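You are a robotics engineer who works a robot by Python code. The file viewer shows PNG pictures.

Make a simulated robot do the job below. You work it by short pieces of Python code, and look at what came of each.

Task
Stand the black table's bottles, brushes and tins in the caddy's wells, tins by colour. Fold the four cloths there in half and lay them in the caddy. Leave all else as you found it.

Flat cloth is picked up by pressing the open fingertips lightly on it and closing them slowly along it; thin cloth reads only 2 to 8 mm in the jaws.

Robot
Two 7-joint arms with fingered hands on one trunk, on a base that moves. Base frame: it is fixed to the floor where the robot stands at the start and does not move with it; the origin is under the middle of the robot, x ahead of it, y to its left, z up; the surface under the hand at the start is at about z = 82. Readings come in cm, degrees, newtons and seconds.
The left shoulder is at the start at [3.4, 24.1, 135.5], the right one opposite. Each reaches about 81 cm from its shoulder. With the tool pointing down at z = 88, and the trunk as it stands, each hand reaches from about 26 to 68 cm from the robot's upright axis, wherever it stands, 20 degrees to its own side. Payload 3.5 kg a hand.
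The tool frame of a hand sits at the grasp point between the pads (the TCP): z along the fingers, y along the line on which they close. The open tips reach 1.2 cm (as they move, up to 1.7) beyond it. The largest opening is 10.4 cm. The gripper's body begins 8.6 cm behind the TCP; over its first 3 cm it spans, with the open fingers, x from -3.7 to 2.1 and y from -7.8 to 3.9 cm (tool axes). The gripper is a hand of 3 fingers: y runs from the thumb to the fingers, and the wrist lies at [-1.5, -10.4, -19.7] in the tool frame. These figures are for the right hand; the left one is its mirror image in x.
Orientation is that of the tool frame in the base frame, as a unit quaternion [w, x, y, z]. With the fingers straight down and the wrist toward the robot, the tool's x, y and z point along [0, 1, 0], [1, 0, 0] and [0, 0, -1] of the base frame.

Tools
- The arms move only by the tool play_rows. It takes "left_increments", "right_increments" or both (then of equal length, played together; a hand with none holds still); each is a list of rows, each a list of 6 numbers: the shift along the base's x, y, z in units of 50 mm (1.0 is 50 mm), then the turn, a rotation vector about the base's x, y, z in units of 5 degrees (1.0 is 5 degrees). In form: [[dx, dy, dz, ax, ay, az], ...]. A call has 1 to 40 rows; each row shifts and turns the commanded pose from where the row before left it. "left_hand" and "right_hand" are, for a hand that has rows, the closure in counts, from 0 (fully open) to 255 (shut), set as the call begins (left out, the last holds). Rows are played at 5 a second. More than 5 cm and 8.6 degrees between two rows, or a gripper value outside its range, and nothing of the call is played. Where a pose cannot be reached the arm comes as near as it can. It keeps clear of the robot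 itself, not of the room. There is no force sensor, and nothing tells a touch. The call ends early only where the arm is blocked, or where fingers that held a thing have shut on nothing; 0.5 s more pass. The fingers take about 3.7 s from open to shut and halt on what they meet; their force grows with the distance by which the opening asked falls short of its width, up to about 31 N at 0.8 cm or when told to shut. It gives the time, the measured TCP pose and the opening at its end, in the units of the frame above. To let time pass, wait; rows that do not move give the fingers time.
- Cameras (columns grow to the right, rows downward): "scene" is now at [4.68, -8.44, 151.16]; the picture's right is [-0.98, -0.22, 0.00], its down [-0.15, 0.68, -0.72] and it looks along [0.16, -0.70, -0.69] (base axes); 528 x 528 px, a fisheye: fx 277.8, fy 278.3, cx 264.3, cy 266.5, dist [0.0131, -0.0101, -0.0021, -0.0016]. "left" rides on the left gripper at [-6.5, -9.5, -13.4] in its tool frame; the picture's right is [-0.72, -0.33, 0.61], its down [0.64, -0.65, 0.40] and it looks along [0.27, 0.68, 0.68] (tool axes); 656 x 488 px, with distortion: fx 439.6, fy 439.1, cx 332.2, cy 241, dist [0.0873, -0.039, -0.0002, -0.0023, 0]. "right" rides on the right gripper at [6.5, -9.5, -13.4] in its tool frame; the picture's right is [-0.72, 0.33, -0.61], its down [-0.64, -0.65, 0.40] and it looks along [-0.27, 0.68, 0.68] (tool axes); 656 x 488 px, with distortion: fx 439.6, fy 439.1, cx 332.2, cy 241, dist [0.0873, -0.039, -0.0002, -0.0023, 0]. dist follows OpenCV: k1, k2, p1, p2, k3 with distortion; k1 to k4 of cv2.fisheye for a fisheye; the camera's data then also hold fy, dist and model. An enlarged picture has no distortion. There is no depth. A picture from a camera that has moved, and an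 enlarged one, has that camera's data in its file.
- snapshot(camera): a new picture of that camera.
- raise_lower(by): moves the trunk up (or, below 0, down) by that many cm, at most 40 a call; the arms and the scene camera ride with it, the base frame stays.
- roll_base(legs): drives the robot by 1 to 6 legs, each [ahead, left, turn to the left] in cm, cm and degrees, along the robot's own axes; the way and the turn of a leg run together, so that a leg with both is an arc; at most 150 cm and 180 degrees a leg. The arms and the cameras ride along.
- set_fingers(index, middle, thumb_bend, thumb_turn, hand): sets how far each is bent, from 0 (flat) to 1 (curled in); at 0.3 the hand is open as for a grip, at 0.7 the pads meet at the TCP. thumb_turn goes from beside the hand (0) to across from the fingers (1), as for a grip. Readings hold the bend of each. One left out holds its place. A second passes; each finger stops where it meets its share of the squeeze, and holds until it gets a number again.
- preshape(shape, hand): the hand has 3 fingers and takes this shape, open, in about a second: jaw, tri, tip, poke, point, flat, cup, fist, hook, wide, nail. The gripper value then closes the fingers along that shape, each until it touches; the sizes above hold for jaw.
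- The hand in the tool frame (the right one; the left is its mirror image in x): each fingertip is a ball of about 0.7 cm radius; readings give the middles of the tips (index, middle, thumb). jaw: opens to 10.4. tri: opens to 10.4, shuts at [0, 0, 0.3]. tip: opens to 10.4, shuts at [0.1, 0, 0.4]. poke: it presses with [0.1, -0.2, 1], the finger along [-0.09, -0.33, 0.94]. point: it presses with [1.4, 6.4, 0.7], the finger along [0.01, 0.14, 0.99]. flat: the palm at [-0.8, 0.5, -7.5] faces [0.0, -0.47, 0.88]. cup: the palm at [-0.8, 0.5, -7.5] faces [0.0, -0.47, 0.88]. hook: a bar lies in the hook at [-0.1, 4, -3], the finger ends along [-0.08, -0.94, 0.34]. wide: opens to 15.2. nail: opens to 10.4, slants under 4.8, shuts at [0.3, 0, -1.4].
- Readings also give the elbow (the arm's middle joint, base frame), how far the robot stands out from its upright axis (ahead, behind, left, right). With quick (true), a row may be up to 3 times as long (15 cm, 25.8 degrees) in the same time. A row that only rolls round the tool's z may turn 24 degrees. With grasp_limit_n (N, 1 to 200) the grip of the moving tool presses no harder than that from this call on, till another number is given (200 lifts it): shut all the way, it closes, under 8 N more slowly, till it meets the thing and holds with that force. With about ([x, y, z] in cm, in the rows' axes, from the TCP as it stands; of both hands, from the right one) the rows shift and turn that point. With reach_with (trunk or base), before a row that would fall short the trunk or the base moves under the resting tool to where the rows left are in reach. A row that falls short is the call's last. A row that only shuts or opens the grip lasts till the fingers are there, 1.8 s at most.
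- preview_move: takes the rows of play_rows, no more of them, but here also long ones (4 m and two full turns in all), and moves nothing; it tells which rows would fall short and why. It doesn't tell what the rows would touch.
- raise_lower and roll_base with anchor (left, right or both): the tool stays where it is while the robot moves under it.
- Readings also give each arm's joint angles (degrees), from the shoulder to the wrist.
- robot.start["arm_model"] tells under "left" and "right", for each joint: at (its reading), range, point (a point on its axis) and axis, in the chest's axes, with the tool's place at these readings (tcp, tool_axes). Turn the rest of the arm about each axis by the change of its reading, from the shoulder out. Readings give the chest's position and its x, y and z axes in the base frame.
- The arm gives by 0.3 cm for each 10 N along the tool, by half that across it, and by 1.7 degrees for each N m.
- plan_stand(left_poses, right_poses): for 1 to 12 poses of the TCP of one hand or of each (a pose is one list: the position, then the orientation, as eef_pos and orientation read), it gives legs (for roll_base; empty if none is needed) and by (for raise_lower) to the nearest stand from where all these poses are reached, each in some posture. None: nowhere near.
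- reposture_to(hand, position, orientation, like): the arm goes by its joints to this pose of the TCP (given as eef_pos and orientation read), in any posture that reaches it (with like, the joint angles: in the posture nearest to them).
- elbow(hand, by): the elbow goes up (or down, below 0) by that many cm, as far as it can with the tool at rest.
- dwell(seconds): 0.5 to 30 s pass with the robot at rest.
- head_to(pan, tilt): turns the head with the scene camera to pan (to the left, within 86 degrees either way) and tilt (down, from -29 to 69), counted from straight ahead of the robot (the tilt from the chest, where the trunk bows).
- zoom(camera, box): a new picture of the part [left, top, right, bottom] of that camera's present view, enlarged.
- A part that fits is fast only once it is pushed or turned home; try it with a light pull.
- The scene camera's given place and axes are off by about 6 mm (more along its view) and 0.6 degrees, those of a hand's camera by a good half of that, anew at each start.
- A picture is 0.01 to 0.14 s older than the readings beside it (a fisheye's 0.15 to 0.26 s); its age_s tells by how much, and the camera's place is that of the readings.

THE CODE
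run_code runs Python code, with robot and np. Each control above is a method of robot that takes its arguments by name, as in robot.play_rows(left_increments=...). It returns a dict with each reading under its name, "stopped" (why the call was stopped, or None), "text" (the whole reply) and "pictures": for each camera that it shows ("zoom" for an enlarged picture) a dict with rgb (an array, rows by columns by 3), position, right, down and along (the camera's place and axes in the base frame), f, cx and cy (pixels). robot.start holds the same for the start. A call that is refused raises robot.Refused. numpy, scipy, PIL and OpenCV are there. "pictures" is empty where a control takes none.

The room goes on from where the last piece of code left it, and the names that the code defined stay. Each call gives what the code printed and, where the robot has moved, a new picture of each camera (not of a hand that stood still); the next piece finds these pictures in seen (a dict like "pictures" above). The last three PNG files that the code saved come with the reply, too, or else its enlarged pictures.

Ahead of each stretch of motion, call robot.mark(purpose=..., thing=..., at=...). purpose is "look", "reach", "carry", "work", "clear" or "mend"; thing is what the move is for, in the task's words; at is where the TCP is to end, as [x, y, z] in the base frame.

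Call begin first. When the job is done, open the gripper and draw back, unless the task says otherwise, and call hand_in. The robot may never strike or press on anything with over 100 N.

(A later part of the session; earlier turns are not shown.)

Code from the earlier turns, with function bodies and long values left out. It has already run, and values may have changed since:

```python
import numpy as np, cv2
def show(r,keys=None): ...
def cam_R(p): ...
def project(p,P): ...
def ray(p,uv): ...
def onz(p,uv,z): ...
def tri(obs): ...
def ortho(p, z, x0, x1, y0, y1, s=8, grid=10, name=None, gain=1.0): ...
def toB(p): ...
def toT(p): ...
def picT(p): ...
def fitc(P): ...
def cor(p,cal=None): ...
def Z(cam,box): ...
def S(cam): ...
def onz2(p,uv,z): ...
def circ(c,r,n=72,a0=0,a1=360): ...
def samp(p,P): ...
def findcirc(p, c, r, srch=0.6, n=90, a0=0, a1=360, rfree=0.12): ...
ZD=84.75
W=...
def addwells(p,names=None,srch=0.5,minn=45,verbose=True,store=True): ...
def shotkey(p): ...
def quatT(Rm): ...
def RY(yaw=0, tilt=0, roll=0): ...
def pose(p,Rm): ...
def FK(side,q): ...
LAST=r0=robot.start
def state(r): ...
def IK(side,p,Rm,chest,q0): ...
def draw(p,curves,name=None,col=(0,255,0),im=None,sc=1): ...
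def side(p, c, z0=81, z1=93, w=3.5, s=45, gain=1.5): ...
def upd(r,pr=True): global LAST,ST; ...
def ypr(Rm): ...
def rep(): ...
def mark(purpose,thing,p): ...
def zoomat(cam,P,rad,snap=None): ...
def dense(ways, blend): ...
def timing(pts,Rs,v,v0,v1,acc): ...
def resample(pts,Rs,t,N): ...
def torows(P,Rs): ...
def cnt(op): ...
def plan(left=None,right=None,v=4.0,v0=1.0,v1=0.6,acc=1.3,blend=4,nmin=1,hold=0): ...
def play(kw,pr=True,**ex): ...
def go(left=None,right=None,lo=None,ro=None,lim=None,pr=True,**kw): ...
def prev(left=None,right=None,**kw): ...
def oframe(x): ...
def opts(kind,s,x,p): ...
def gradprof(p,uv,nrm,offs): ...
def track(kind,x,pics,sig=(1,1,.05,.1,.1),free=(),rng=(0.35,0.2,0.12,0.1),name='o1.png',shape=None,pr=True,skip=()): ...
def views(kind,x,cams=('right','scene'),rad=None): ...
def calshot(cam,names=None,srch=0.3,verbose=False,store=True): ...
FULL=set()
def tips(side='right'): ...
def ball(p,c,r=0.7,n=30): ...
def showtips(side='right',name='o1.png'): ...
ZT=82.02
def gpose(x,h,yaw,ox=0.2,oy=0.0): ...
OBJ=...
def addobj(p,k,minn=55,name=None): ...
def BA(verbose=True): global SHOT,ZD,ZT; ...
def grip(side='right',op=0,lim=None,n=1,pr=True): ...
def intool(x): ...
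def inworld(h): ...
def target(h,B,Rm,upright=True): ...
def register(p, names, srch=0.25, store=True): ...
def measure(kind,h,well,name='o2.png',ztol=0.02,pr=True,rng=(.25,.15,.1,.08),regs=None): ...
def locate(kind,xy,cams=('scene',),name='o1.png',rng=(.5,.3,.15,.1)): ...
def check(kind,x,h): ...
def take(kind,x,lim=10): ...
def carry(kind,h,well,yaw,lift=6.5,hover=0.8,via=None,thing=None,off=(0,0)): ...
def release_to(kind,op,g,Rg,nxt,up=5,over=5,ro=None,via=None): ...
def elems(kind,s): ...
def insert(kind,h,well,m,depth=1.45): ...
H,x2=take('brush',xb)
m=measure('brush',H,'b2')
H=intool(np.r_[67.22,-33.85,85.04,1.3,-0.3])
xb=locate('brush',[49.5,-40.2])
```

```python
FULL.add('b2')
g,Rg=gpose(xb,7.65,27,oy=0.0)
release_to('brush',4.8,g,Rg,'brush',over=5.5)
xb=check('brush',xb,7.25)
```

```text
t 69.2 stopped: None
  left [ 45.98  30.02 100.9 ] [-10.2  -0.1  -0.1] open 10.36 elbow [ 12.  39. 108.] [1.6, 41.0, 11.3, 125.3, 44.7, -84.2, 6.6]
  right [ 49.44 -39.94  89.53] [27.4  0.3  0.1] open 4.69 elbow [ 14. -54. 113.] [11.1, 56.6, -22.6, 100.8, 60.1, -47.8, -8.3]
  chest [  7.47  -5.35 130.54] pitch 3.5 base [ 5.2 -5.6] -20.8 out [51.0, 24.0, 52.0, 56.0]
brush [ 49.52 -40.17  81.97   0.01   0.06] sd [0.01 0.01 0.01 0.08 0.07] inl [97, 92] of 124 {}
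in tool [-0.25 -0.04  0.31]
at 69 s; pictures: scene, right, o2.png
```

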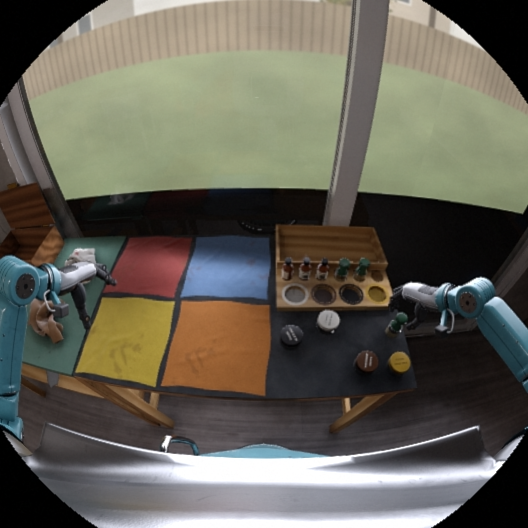

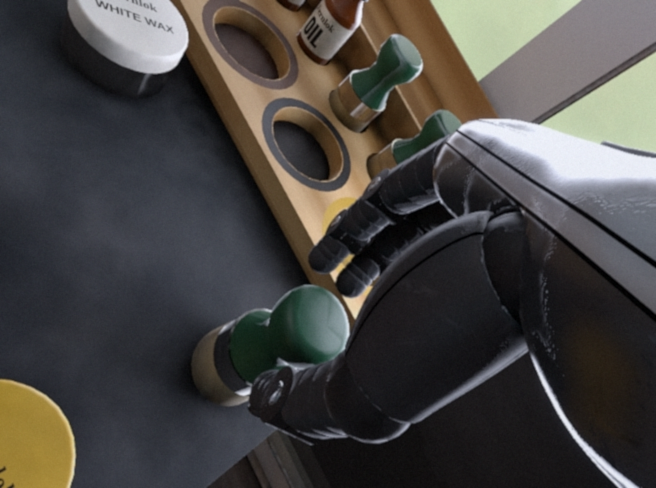

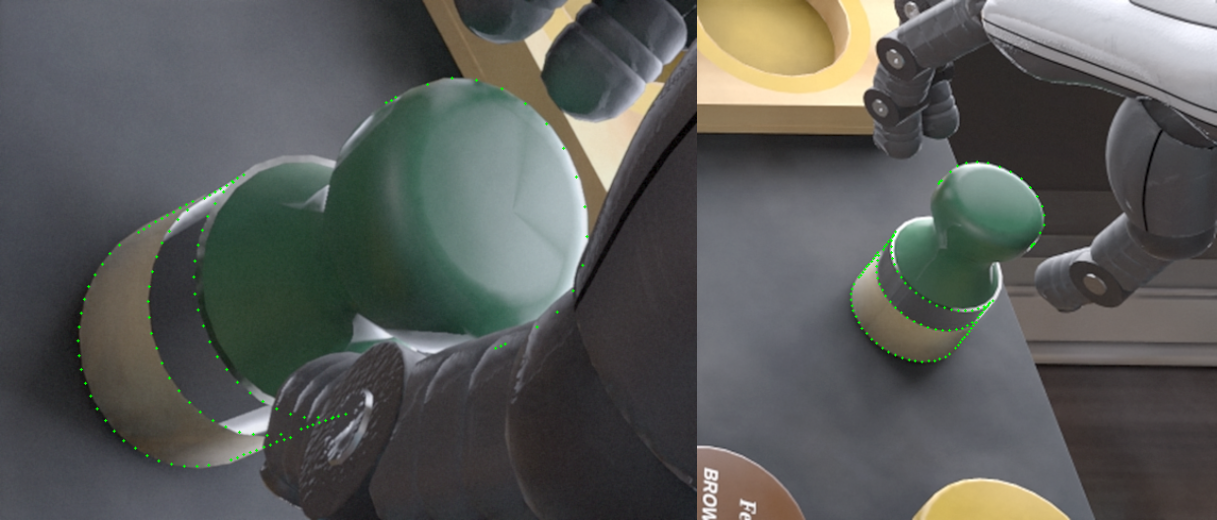

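```python
H,x2=take('brush',xb)
if 2.2<LAST['right_opening']<3.4 and np.abs(x2[3:]).max()<4:
    m=carry('brush',H,'b3',27,lift=5.5)
```

```text
opening 2.52 [[0.62, 1.89, 0.38], [-1.1, 1.84, 0.33], [0.12, -2.11, 0.27]]
brush [ 49.51 -40.07  82.     0.82  -0.06] sd [0.01 0.01 0.01 0.13 0.1 ] inl [102, 100] of 124 {}
held [-0.17 -0.04  7.59] [-0.005  0.018 -1.   ]
t 73.4 stopped: None
  left [ 45.96  30.02 100.9 ] [-10.2  -0.1  -0.1] open 10.36 elbow [ 12.  39. 108.] [1.6, 41.0, 11.3, 125.3, 44.7, -84.2, 6.6]
  right [ 67.26 -39.64  92.55] [27.   1.  -0.1] open 2.45 elbow [ 31. -44. 114.] [51.1, 31.8, -31.0, 51.2, 62.6, -56.1, -32.6]
  chest [  7.45  -5.37 130.54] pitch 3.5 base [ 5.2 -5.6] -20.8 out [68.0, 24.0, 52.0, 47.0]
brush [ 67.4  -39.65  84.98   0.31  -1.28] sd [0.01 0.01 0.02 0.17 0.12] inl [110] of 124 {}
   right rim [[0.05, -0.04, 72.0]] off [-0.11  0.19] h 0.91 tilt [ 0.3 -1.3] in hand [ 0.11  0.03 -0.01]
brush [ 67.29 -39.63  84.97   0.76  -1.14] sd [0.02 0.01 0.02 0.19 0.15] inl [109] of 124 {}
   scene rim [[-0.03, -0.02, 73.0]] off [-0.14  0.18] h 0.91 tilt [ 0.8 -1.1] in hand [ 0.17 -0.06 -0.01]
at 73 s; pictures: scene, right, o1.png, o2.png
```

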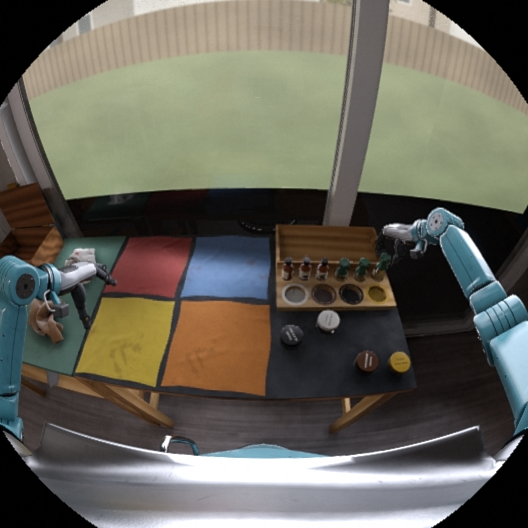

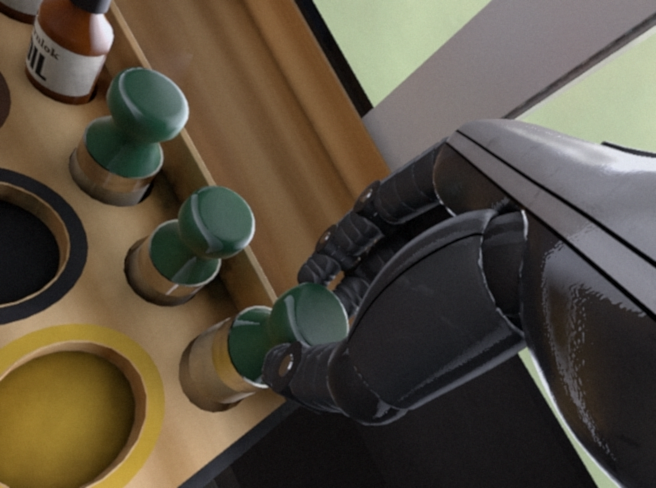

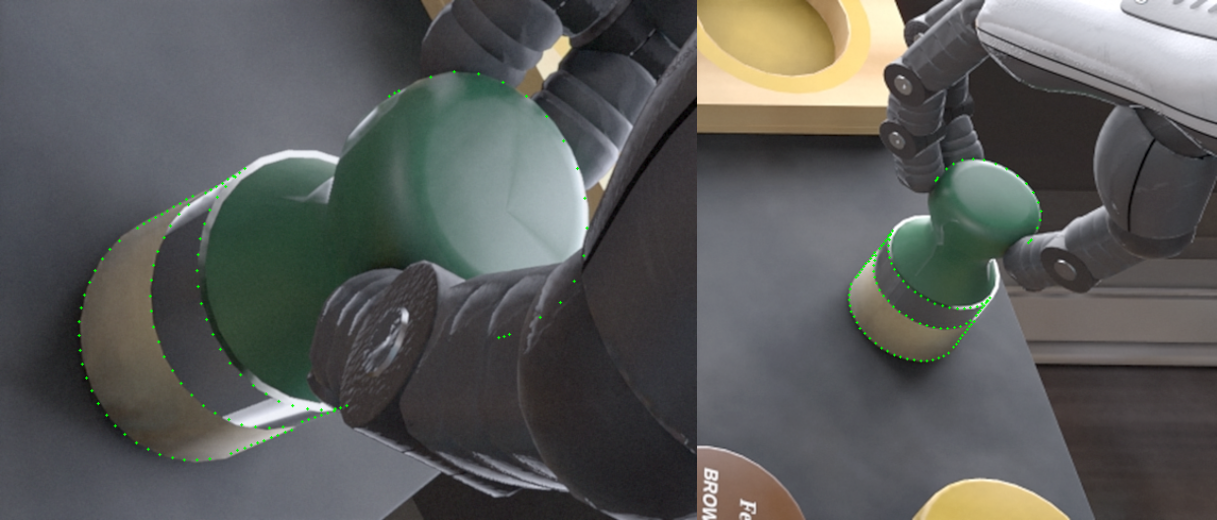

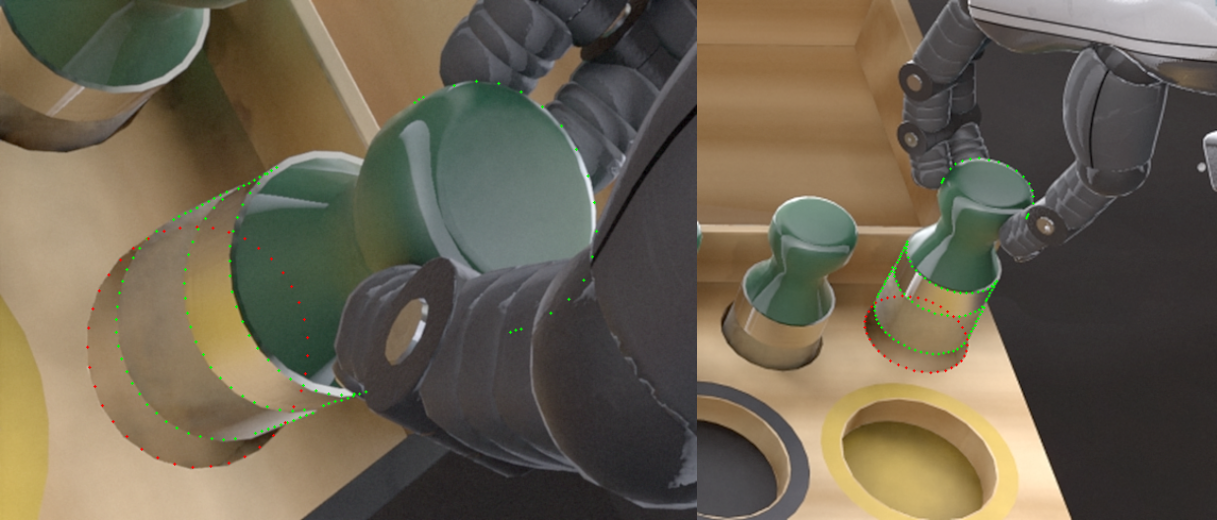

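```python
H=intool(np.r_[67.38,-39.64,84.98,0.5,-1.2])
insert('brush',H,'b3',m)
xb=locate('tin',OBJ['white'][1:])
qn=np.array(LAST['right_joint angles'])
for k in ('white','brown','black','gold'):
    for nm,p,yaw in (('pick',OBJ[k][1:]+[85.2],55),('place',W[k][:2]+[85.8],68),('over',W[k][:2]+[92],68)):
        q,e,pts=IK('right',p,RY(yaw,0,-10),ST['chest'],np.array([35,35,-35,80,60,-57,-25.])); print(k,nm,round(e,2),np.round(q))
```

```text
brush [ 67.47 -39.86  82.63   1.14  -1.27] sd [0.02 0.01 0.02 0.33 0.15] inl [82] of 124 {}
z [ 67.39 -39.84  90.2 ] asked 90.19 shift in hand [ 0.   -0.05 -0.  ] off [ 0.01 -0.06 -1.43] open 2.45
tin [ 52.48 -22.06  81.95  -0.01   0.  ] sd [0.01 0.01 0.02 0.05 0.05] inl [90] of 110 {}
white pick 0.0 [ 26.  33. -41.  94.  44. -52. -24.]
white place 0.0 [ 46.  14. -46.  60.  58. -52. -50.]
white over 0.0 [ 48.  18. -46.  71.  57. -60. -41.]
brown pick 0.0 [  0.  55. -31. 116.  45. -42. -20.]
brown place 0.0 [ 43.  23. -41.  62.  65. -55. -59.]
brown over 0.0 [ 46.  27. -41.  73.  64. -62. -50.]
black pick 0.0 [ 22.  22. -46. 100.  26. -59. -11.]
black place 0.0 [ 42.  28. -35.  59.  72. -59. -71.]
black over 0.0 [ 44.  33. -36.  70.  72. -64. -61.]
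gold pick 0.0 [  4.  74. -42. 110.  67. -22. -31.]
gold place 0.0 [ 44.  31. -29.  48.  77. -63. -85.]
gold over 0.0 [ 44.  37. -29.  61.  77. -68. -74.]
at 75 s; pictures: scene, right, o2.png, o1.png
```

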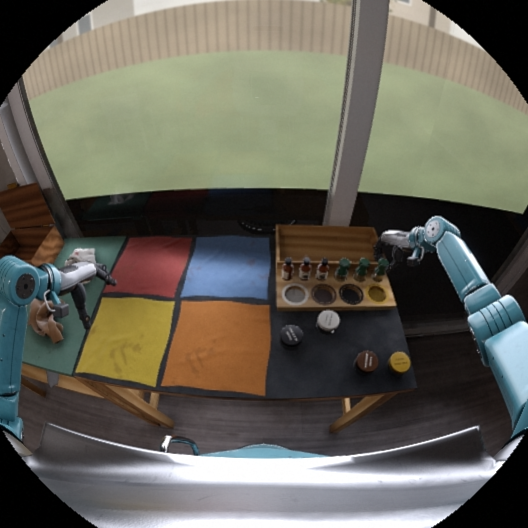

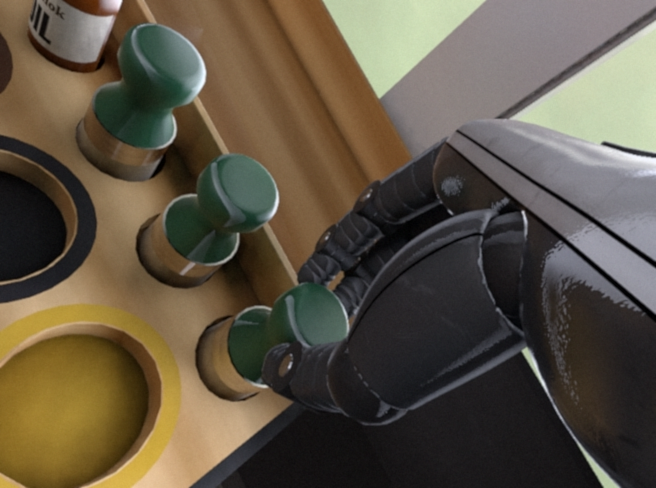

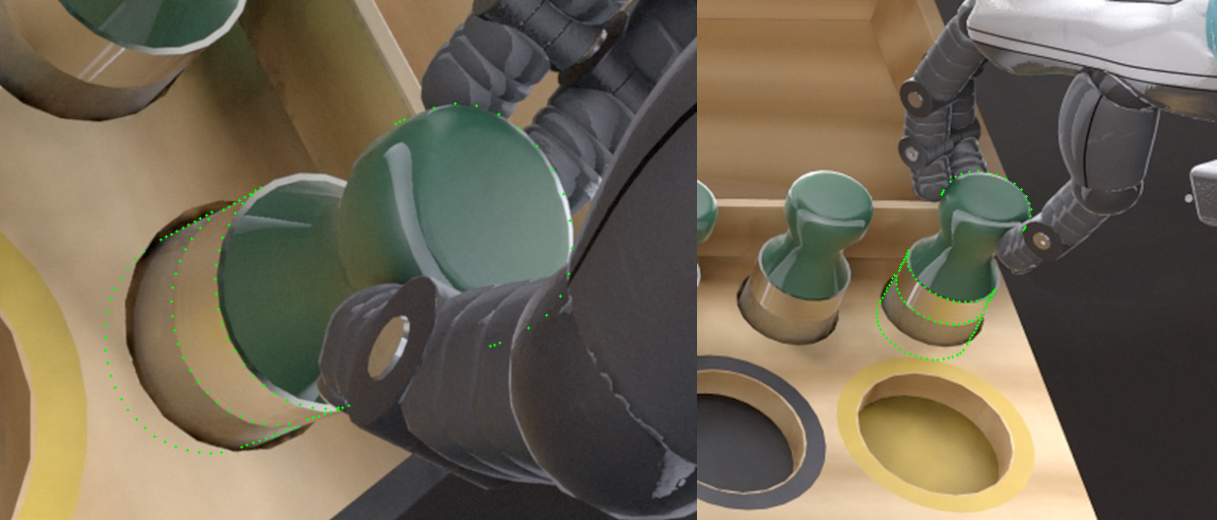

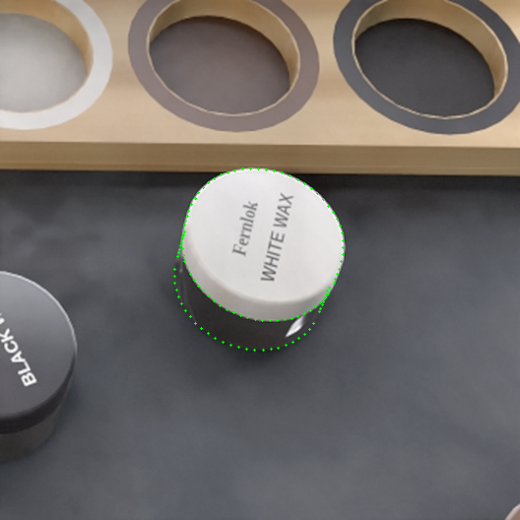

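```python
FULL.add('b3')
def tpose(x,yaw,h=3.3):
    Rm=RY(yaw,0,-10); return np.array([x[0],x[1],ZT+h])+RY(yaw)[:,0]*0.25,Rm
g,Rg=tpose(xb,68)
release_to('brush',4.8,g,Rg,'white tin',over=6,ro=7.2,via=[(np.array([60,-32,95]),RY(47,0,-5))])
xb=check('tin',xb,2.95)
print(LAST['right_fingertips'])
```

```text
t 79.4 stopped: None
  left [ 45.97  30.02 100.9 ] [-10.2  -0.1  -0.1] open 10.36 elbow [ 12.  39. 108.] [1.6, 41.0, 11.3, 125.3, 44.7, -84.2, 6.6]
  right [ 52.28 -22.02  85.24] [ 68.   -0.1 -10.3] open 7.17 elbow [ 22. -45. 108.] [29.0, 34.3, -42.7, 90.1, 57.6, -53.3, -42.9]
  chest [  7.46  -5.36 130.54] pitch 3.5 base [ 5.2 -5.6] -20.8 out [51.0, 24.0, 52.0, 47.0]
tin [ 52.43 -22.03  82.03  -0.05   0.01] sd [0.01 0.01 0.01 0.09 0.09] inl [85, 84] of 110 {}
in tool [-0.1   0.04  0.28]
[[0.62, 4.2, 0.42], [-1.26, 4.31, 0.38], [0.03, -4.38, 0.33]]
at 79 s; pictures: scene, right, o2.png
```

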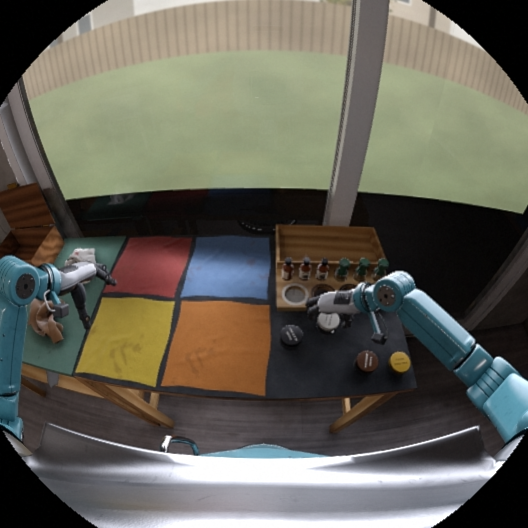

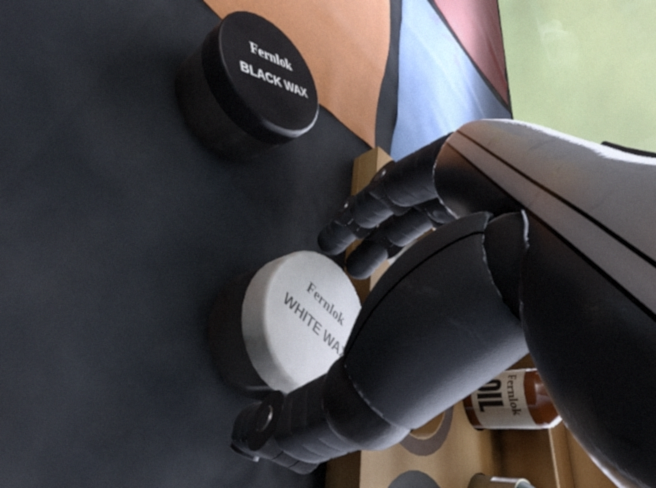

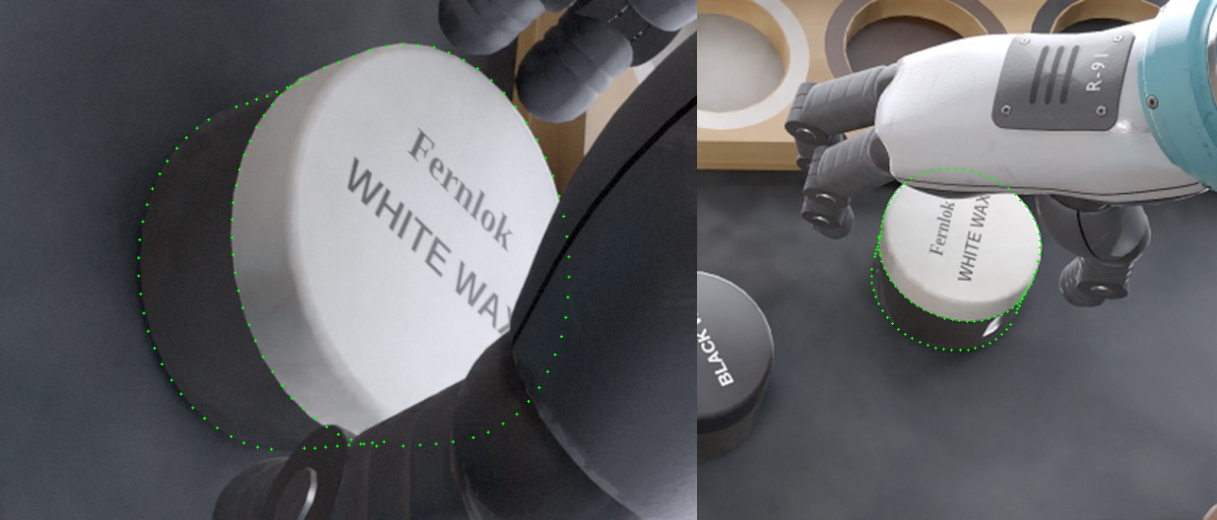

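```python
def carry(kind,h,well,Rm,lift=6.5,hover=0.8,via=None,thing=None):
    p0,Rm0=ST['right']
    tp,tR=target(h,[W[well][0],W[well][1],ZD+hover+0.08],Rm)
    mark('carry',thing or kind,tp-[0,0,hover+1.5])
    ways=[(p0+[0,0,lift],Rm0)]+(via or [])+[(np.r_[tp[:2],max(p0[2]+lift,tp[2]+2)],tR),(tp,tR)]
    go(right=ways,blend=2.0,v=3.5,v1=0.4,hold=2)
    return measure(kind,h,well)
H,x2=take('tin',xb,lim=12)
if 4.5<LAST['right_opening']<5.8 and np.abs(x2[3:]).max()<4:
    m=carry('tin',H,'white',RY(68,0,-10),lift=5,thing='white tin')
```

```text
opening 4.58 [[0.6, 2.93, 0.42], [-1.09, 2.83, 0.37], [-0.04, -3.34, 0.37]]
tin [ 52.5  -22.22  82.02  -0.83   1.31] sd [0.01 0.01 0.01 0.22 0.27] inl [83, 70] of 110 {}
held [ 0.31 -0.1   3.25] [-0.156  0.014 -0.988]
t 83.4 stopped: None
  left [ 45.98  30.02 100.9 ] [-10.2  -0.1  -0.1] open 10.36 elbow [ 12.  39. 108.] [1.6, 41.0, 11.3, 125.3, 44.7, -84.2, 6.6]
  right [ 61.4 -13.9  88.2] [68.   1.  -8.8] open 4.55 elbow [ 31. -36. 110.] [46.2, 15.7, -45.2, 64.6, 58.4, -55.9, -47.2]
  chest [  7.47  -5.35 130.54] pitch 3.5 base [ 5.2 -5.6] -20.8 out [60.0, 24.0, 52.0, 38.0]
tin [ 61.53 -13.99  84.92   0.36  -1.19] sd [0.01 0.01 0.01 0.21 0.26] inl [90] of 110 {}
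   right rim [[-0.0, 0.03, 74.0]] off [-0.01  0.09] h 0.86 tilt [ 0.4 -1.2] in hand [0.04 0.02 0.01]
tin [ 61.55 -14.07  84.94   0.4   -0.99] sd [0.02 0.01 0.02 0.22 0.23] inl [101] of 110 {}
   scene rim [[0.01, -0.03, 83.0]] off [-0.    0.07] h 0.88 tilt [ 0.4 -1. ] in hand [-0.02 -0.05 -0.  ]
at 83 s; pictures: scene, right, o1.png, o2.png
```

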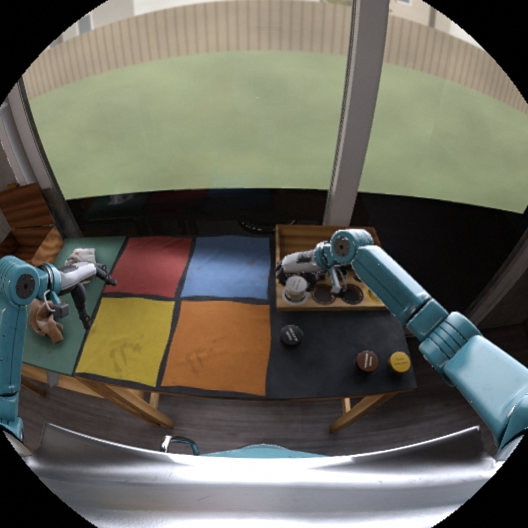

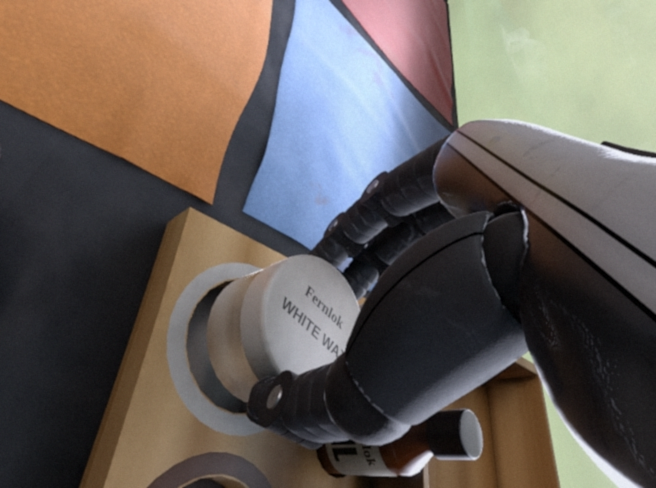

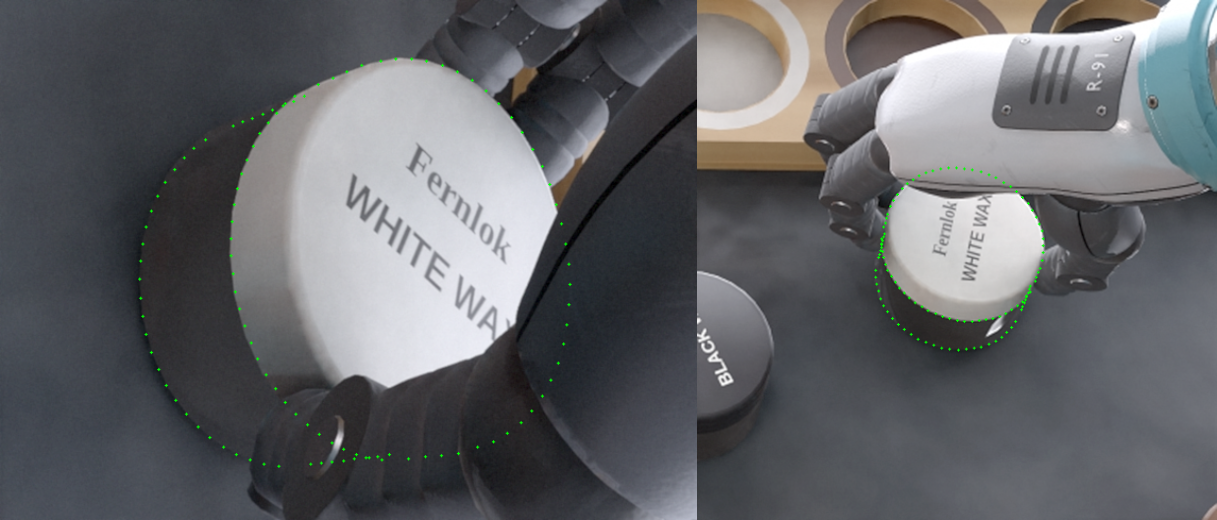

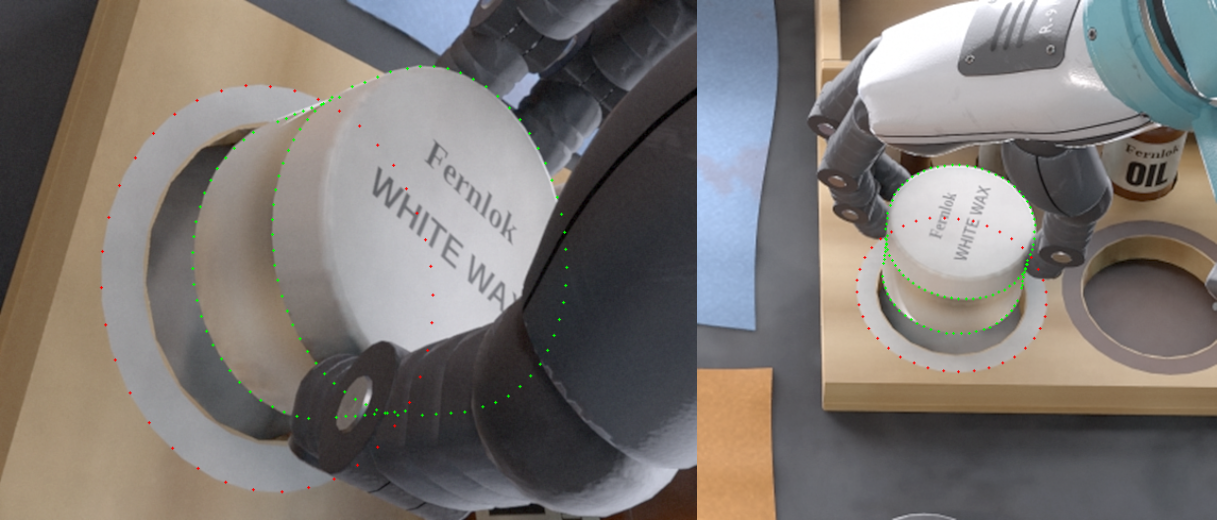

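```python
H=intool(np.r_[61.53,-14.0,84.93,0.4,-1.1])
insert('tin',H,'white',m,depth=1.42)
xb=locate('tin',OBJ['brown'][1:])
```

```text
tin [ 61.53 -14.2   82.65   0.12  -0.78] sd [0.03 0.02 0.02 0.35 0.41] inl [57] of 110 {}
z [ 61.39 -14.07  85.92] asked 85.91 shift in hand [-0.01 -0.02 -0.  ] off [-0.02 -0.08 -1.41] open 4.55
tin [ 40.45 -30.13  81.95  -0.01   0.  ] sd [0.01 0.01 0.02 0.05 0.05] inl [91] of 110 {}
at 85 s; pictures: scene, right, o2.png, o1.png
```

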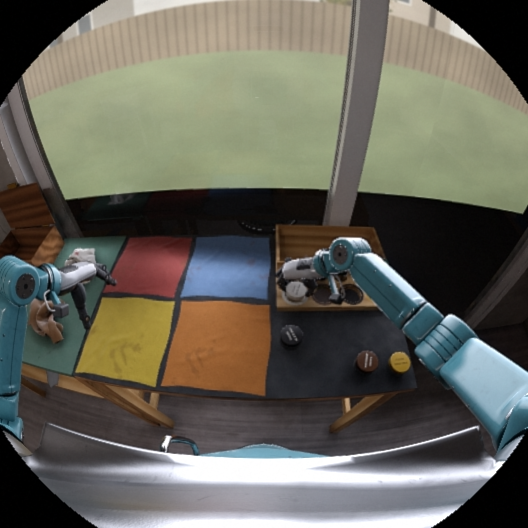

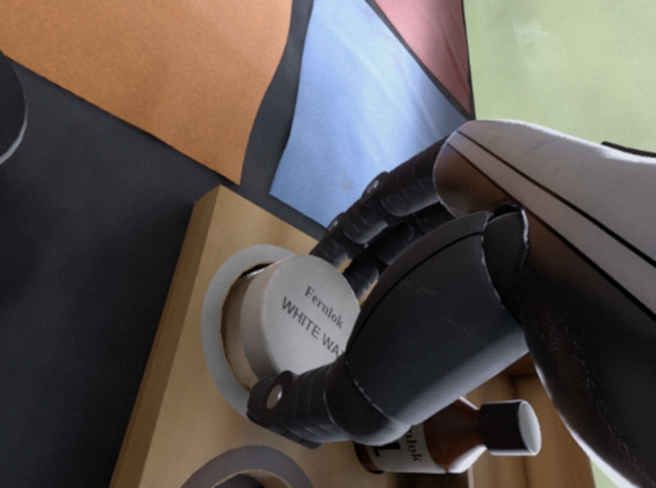

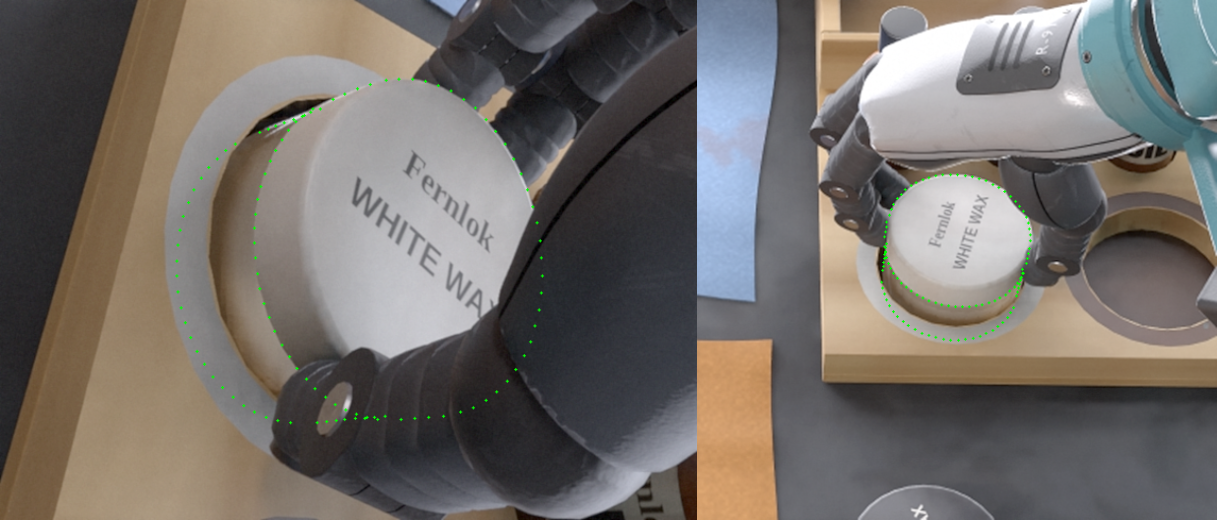

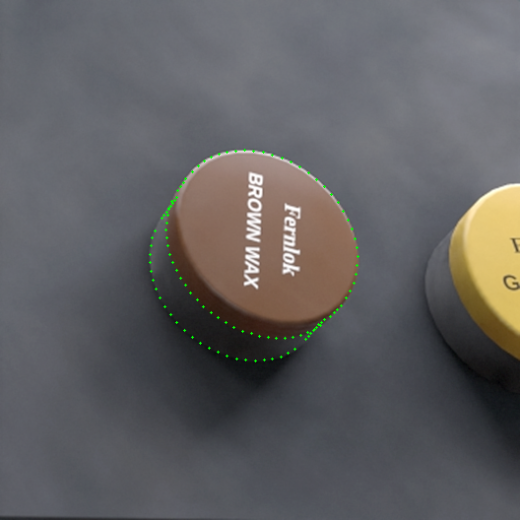

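```python
FULL.add('white')
g,Rg=tpose(xb,45)
release_to('white tin',6.8,g,Rg,'brown tin',up=5,over=5.5)
xb=check('tin',xb,2.95)
```

```text
t 89.1 stopped: None
  left [ 45.97  30.02 100.9 ] [-10.2  -0.1  -0.1] open 10.36 elbow [ 12.  39. 108.] [1.6, 41.0, 11.3, 125.3, 44.7, -84.2, 6.6]
  right [ 40.24 -29.95  85.22] [ 45.1  -0.  -10.1] open 6.83 elbow [ 10. -53. 111.] [-2.6, 52.6, -30.1, 119.2, 31.5, -45.0, -3.7]
  chest [  7.46  -5.36 130.54] pitch 3.5 base [ 5.2 -5.6] -20.8 out [48.0, 24.0, 52.0, 55.0]
tin [ 40.44 -30.12  82.    -0.    -0.02] sd [0.01 0.01 0.01 0.09 0.09] inl [90, 79] of 110 {}
in tool [-0.22  0.03  0.32]
at 89 s; pictures: scene, right, o2.png
```

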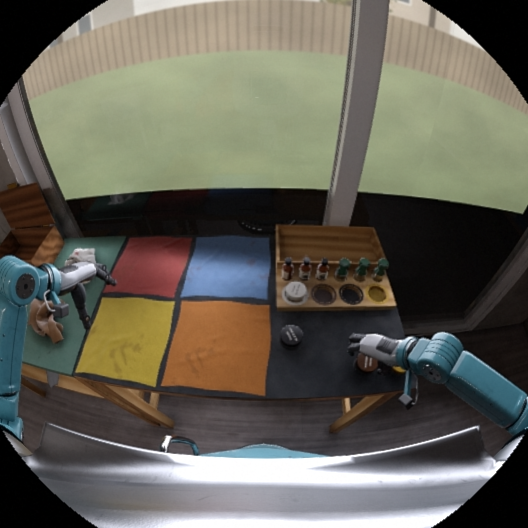

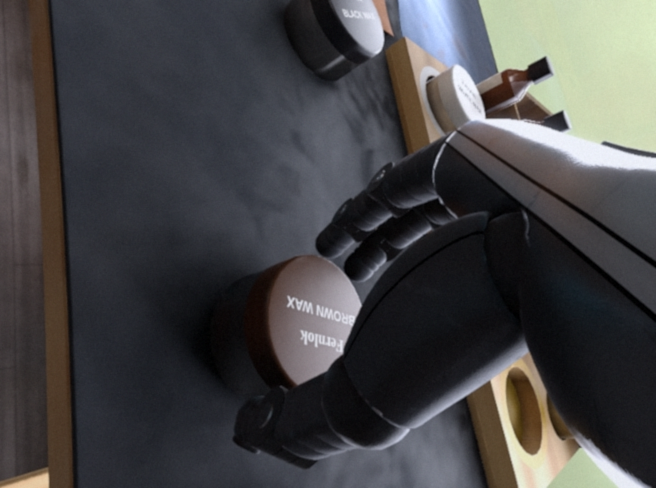

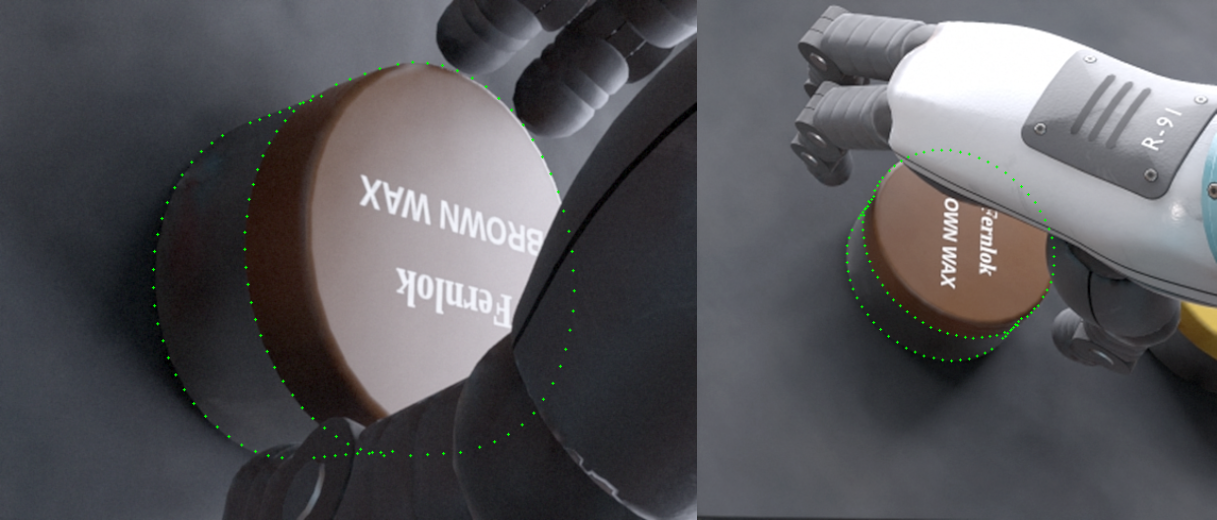

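```python
H,x2=take('tin',xb,lim=12)
if 4.2<LAST['right_opening']<5.8 and np.abs(x2[3:]).max()<4:
    m=carry('tin',H,'brown',RY(68,0,-10),lift=5,thing='brown tin',via=[(np.array([56,-24,90.4]),RY(68,0,-10))])
```

```text
opening 4.48 [[0.59, 2.97, 0.34], [-1.16, 2.77, 0.41], [0.04, -3.4, 0.33]]
tin [ 40.49 -30.17  81.95   0.04  -0.08] sd [0.01 0.01 0.01 0.21 0.22] inl [83, 69] of 110 {}
held [0.25 0.01 3.33] [-0.177 -0.001 -0.984]
t 93.6 stopped: None
  left [ 45.97  30.02 100.89] [-10.2  -0.1  -0.1] open 10.36 elbow [ 12.  39. 108.] [1.6, 41.0, 11.3, 125.3, 44.7, -84.2, 6.6]
  right [ 61.15 -21.97  88.24] [ 67.9  -0.  -10. ] open 4.44 elbow [ 29. -41. 111.] [44.8, 25.8, -44.4, 68.3, 65.9, -56.3, -53.2]
  chest [  7.47  -5.35 130.54] pitch 3.5 base [ 5.2 -5.6] -20.8 out [60.0, 24.0, 52.0, 43.0]
tin [ 61.47 -22.15  84.92  -0.32  -0.03] sd [0.01 0.01 0.01 0.21 0.27] inl [86] of 110 {}
   right rim [[0.0, 0.04, 74.0]] off [ 0.03 -0.08] h 0.86 tilt [-0.3 -0. ] in hand [-0.03 -0.05  0.  ]
tin [ 61.49 -22.25  84.92  -0.7    0.11] sd [0.02 0.01 0.02 0.23 0.23] inl [96] of 110 {}
   scene rim [[0.01, -0.03, 84.0]] off [ 0.05 -0.1 ] h 0.86 tilt [-0.7  0.1] in hand [-0.09 -0.13  0.01]
at 94 s; pictures: scene, right, o1.png, o2.png
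```

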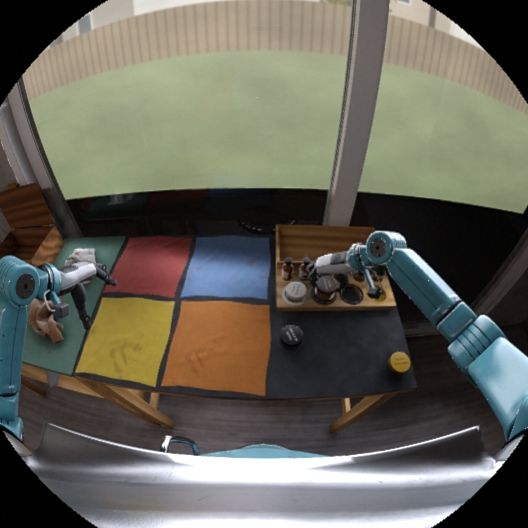

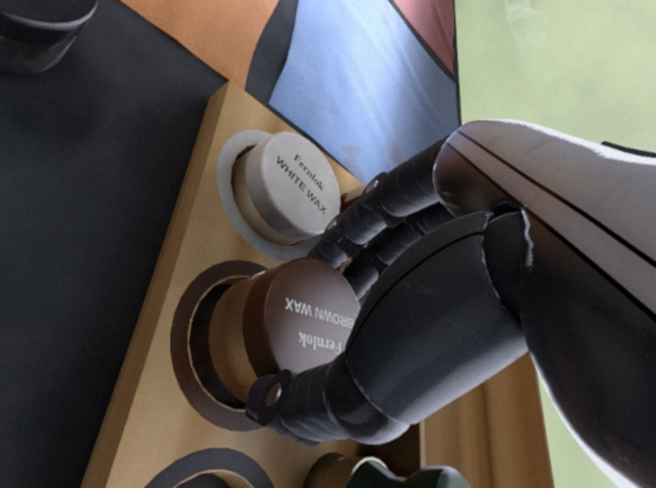

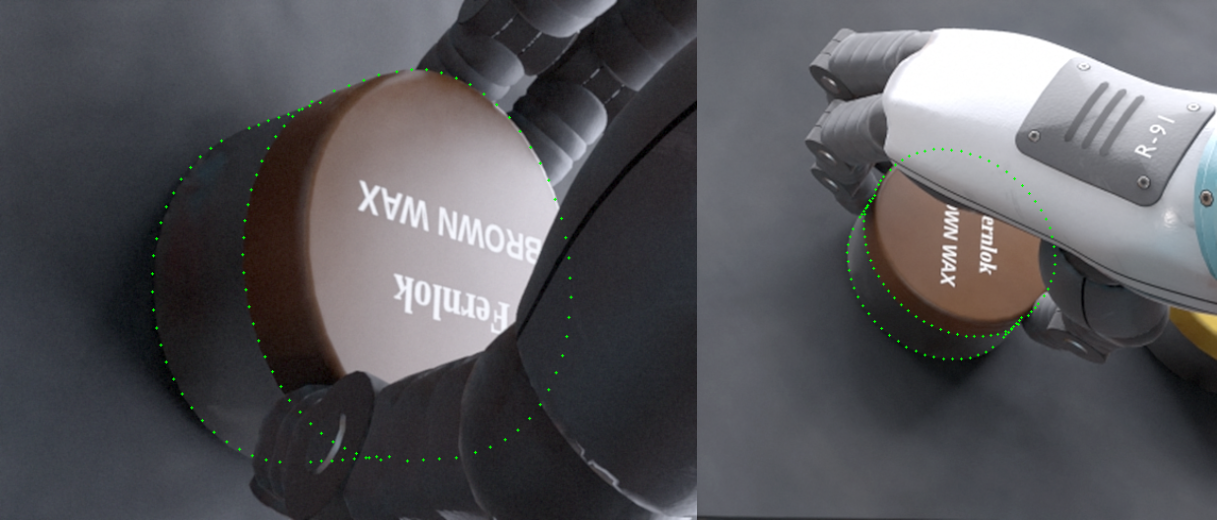

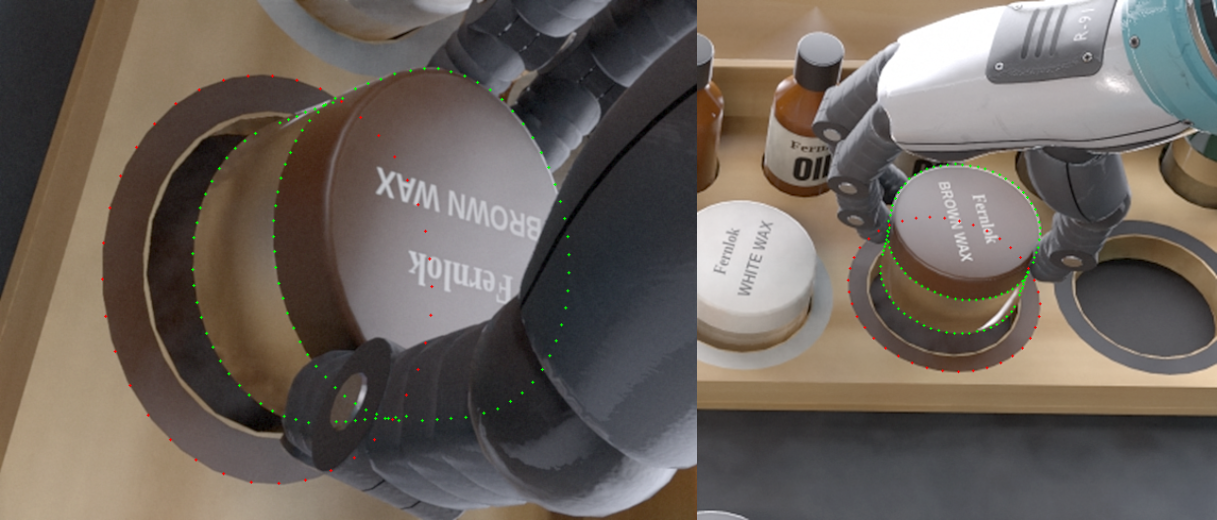

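```python
H=intool(np.r_[61.47,-22.16,84.92,-0.4,0.0])
insert('tin',H,'brown',m,depth=1.42)
xb=locate('tin',OBJ['black'][1:])
```

```text
tin [ 61.4  -21.99  82.65  -0.24  -0.14] sd [0.04 0.03 0.02 0.45 0.48] inl [51] of 110 {}
z [ 61.07 -21.82  85.97] asked 85.96 shift in hand [ 0.01  0.02 -0.  ] off [-0.03  0.12 -1.41] open 4.44
tin [ 48.35 -12.27  81.94  -0.     0.01] sd [0.01 0.01 0.02 0.05 0.05] inl [85] of 110 {}
at 95 s; pictures: scene, right, o2.png, o1.png
```

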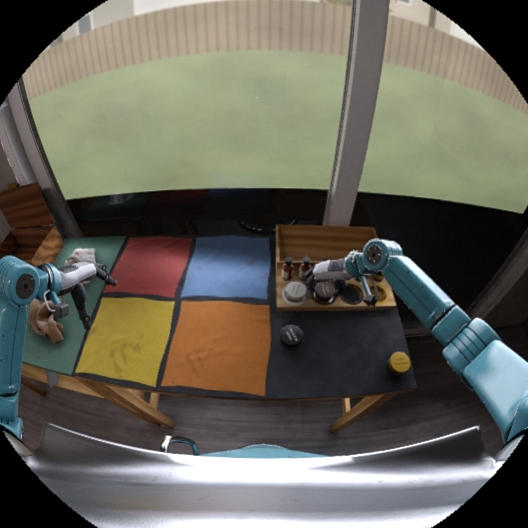

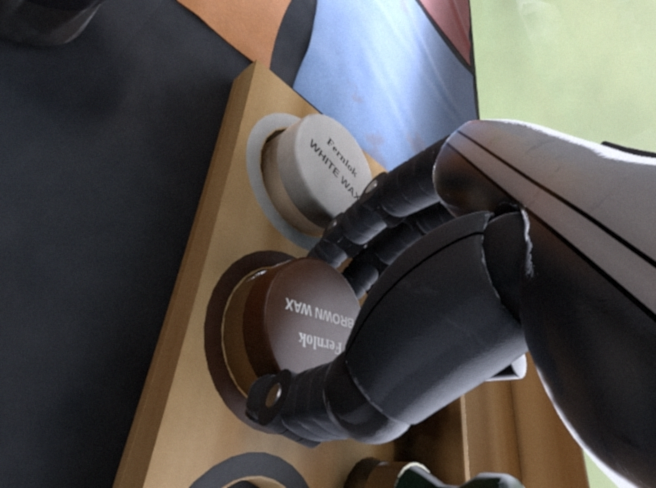

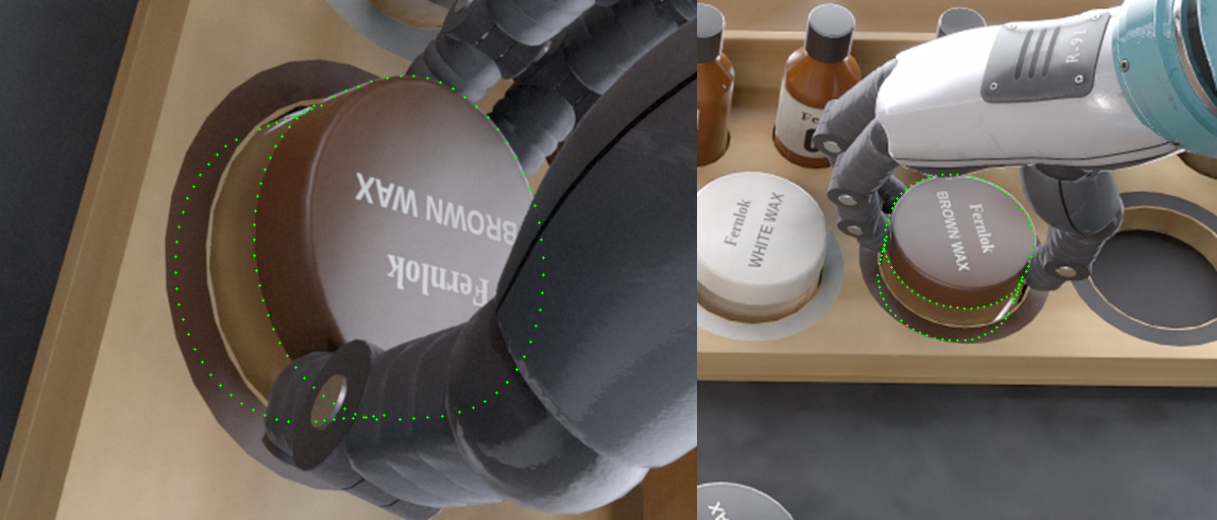

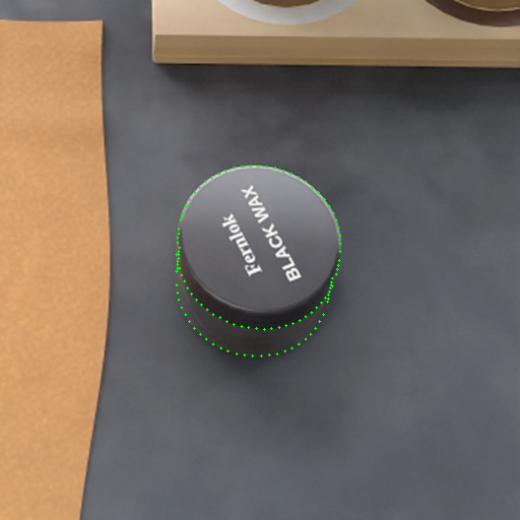

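```python
FULL.add('brown')
g,Rg=tpose(xb,60)
release_to('brown tin',6.0,g,Rg,'black tin',up=5,over=5.5,ro=6.4)
xb=check('tin',xb,2.95)
```

```text
t 99.0 stopped: None
  left [ 45.97  30.02 100.9 ] [-10.2  -0.1  -0.1] open 10.36 elbow [ 12.  39. 108.] [1.6, 41.0, 11.3, 125.3, 44.7, -84.2, 6.6]
  right [ 48.17 -12.15  85.19] [ 60.2  -0.4 -10.3] open 6.47 elbow [ 22. -40. 105.] [26.5, 25.6, -51.1, 99.6, 31.4, -56.5, -13.2]
  chest [  7.46  -5.36 130.54] pitch 3.5 base [ 5.2 -5.6] -20.8 out [48.0, 24.0, 52.0, 42.0]
tin [ 48.32 -12.24  81.97  -0.02  -0.  ] sd [0.01 0.01 0.02 0.09 0.09] inl [79, 64] of 110 {}
in tool [-0.13  0.    0.29]
at 99 s; pictures: scene, right, o2.png
```

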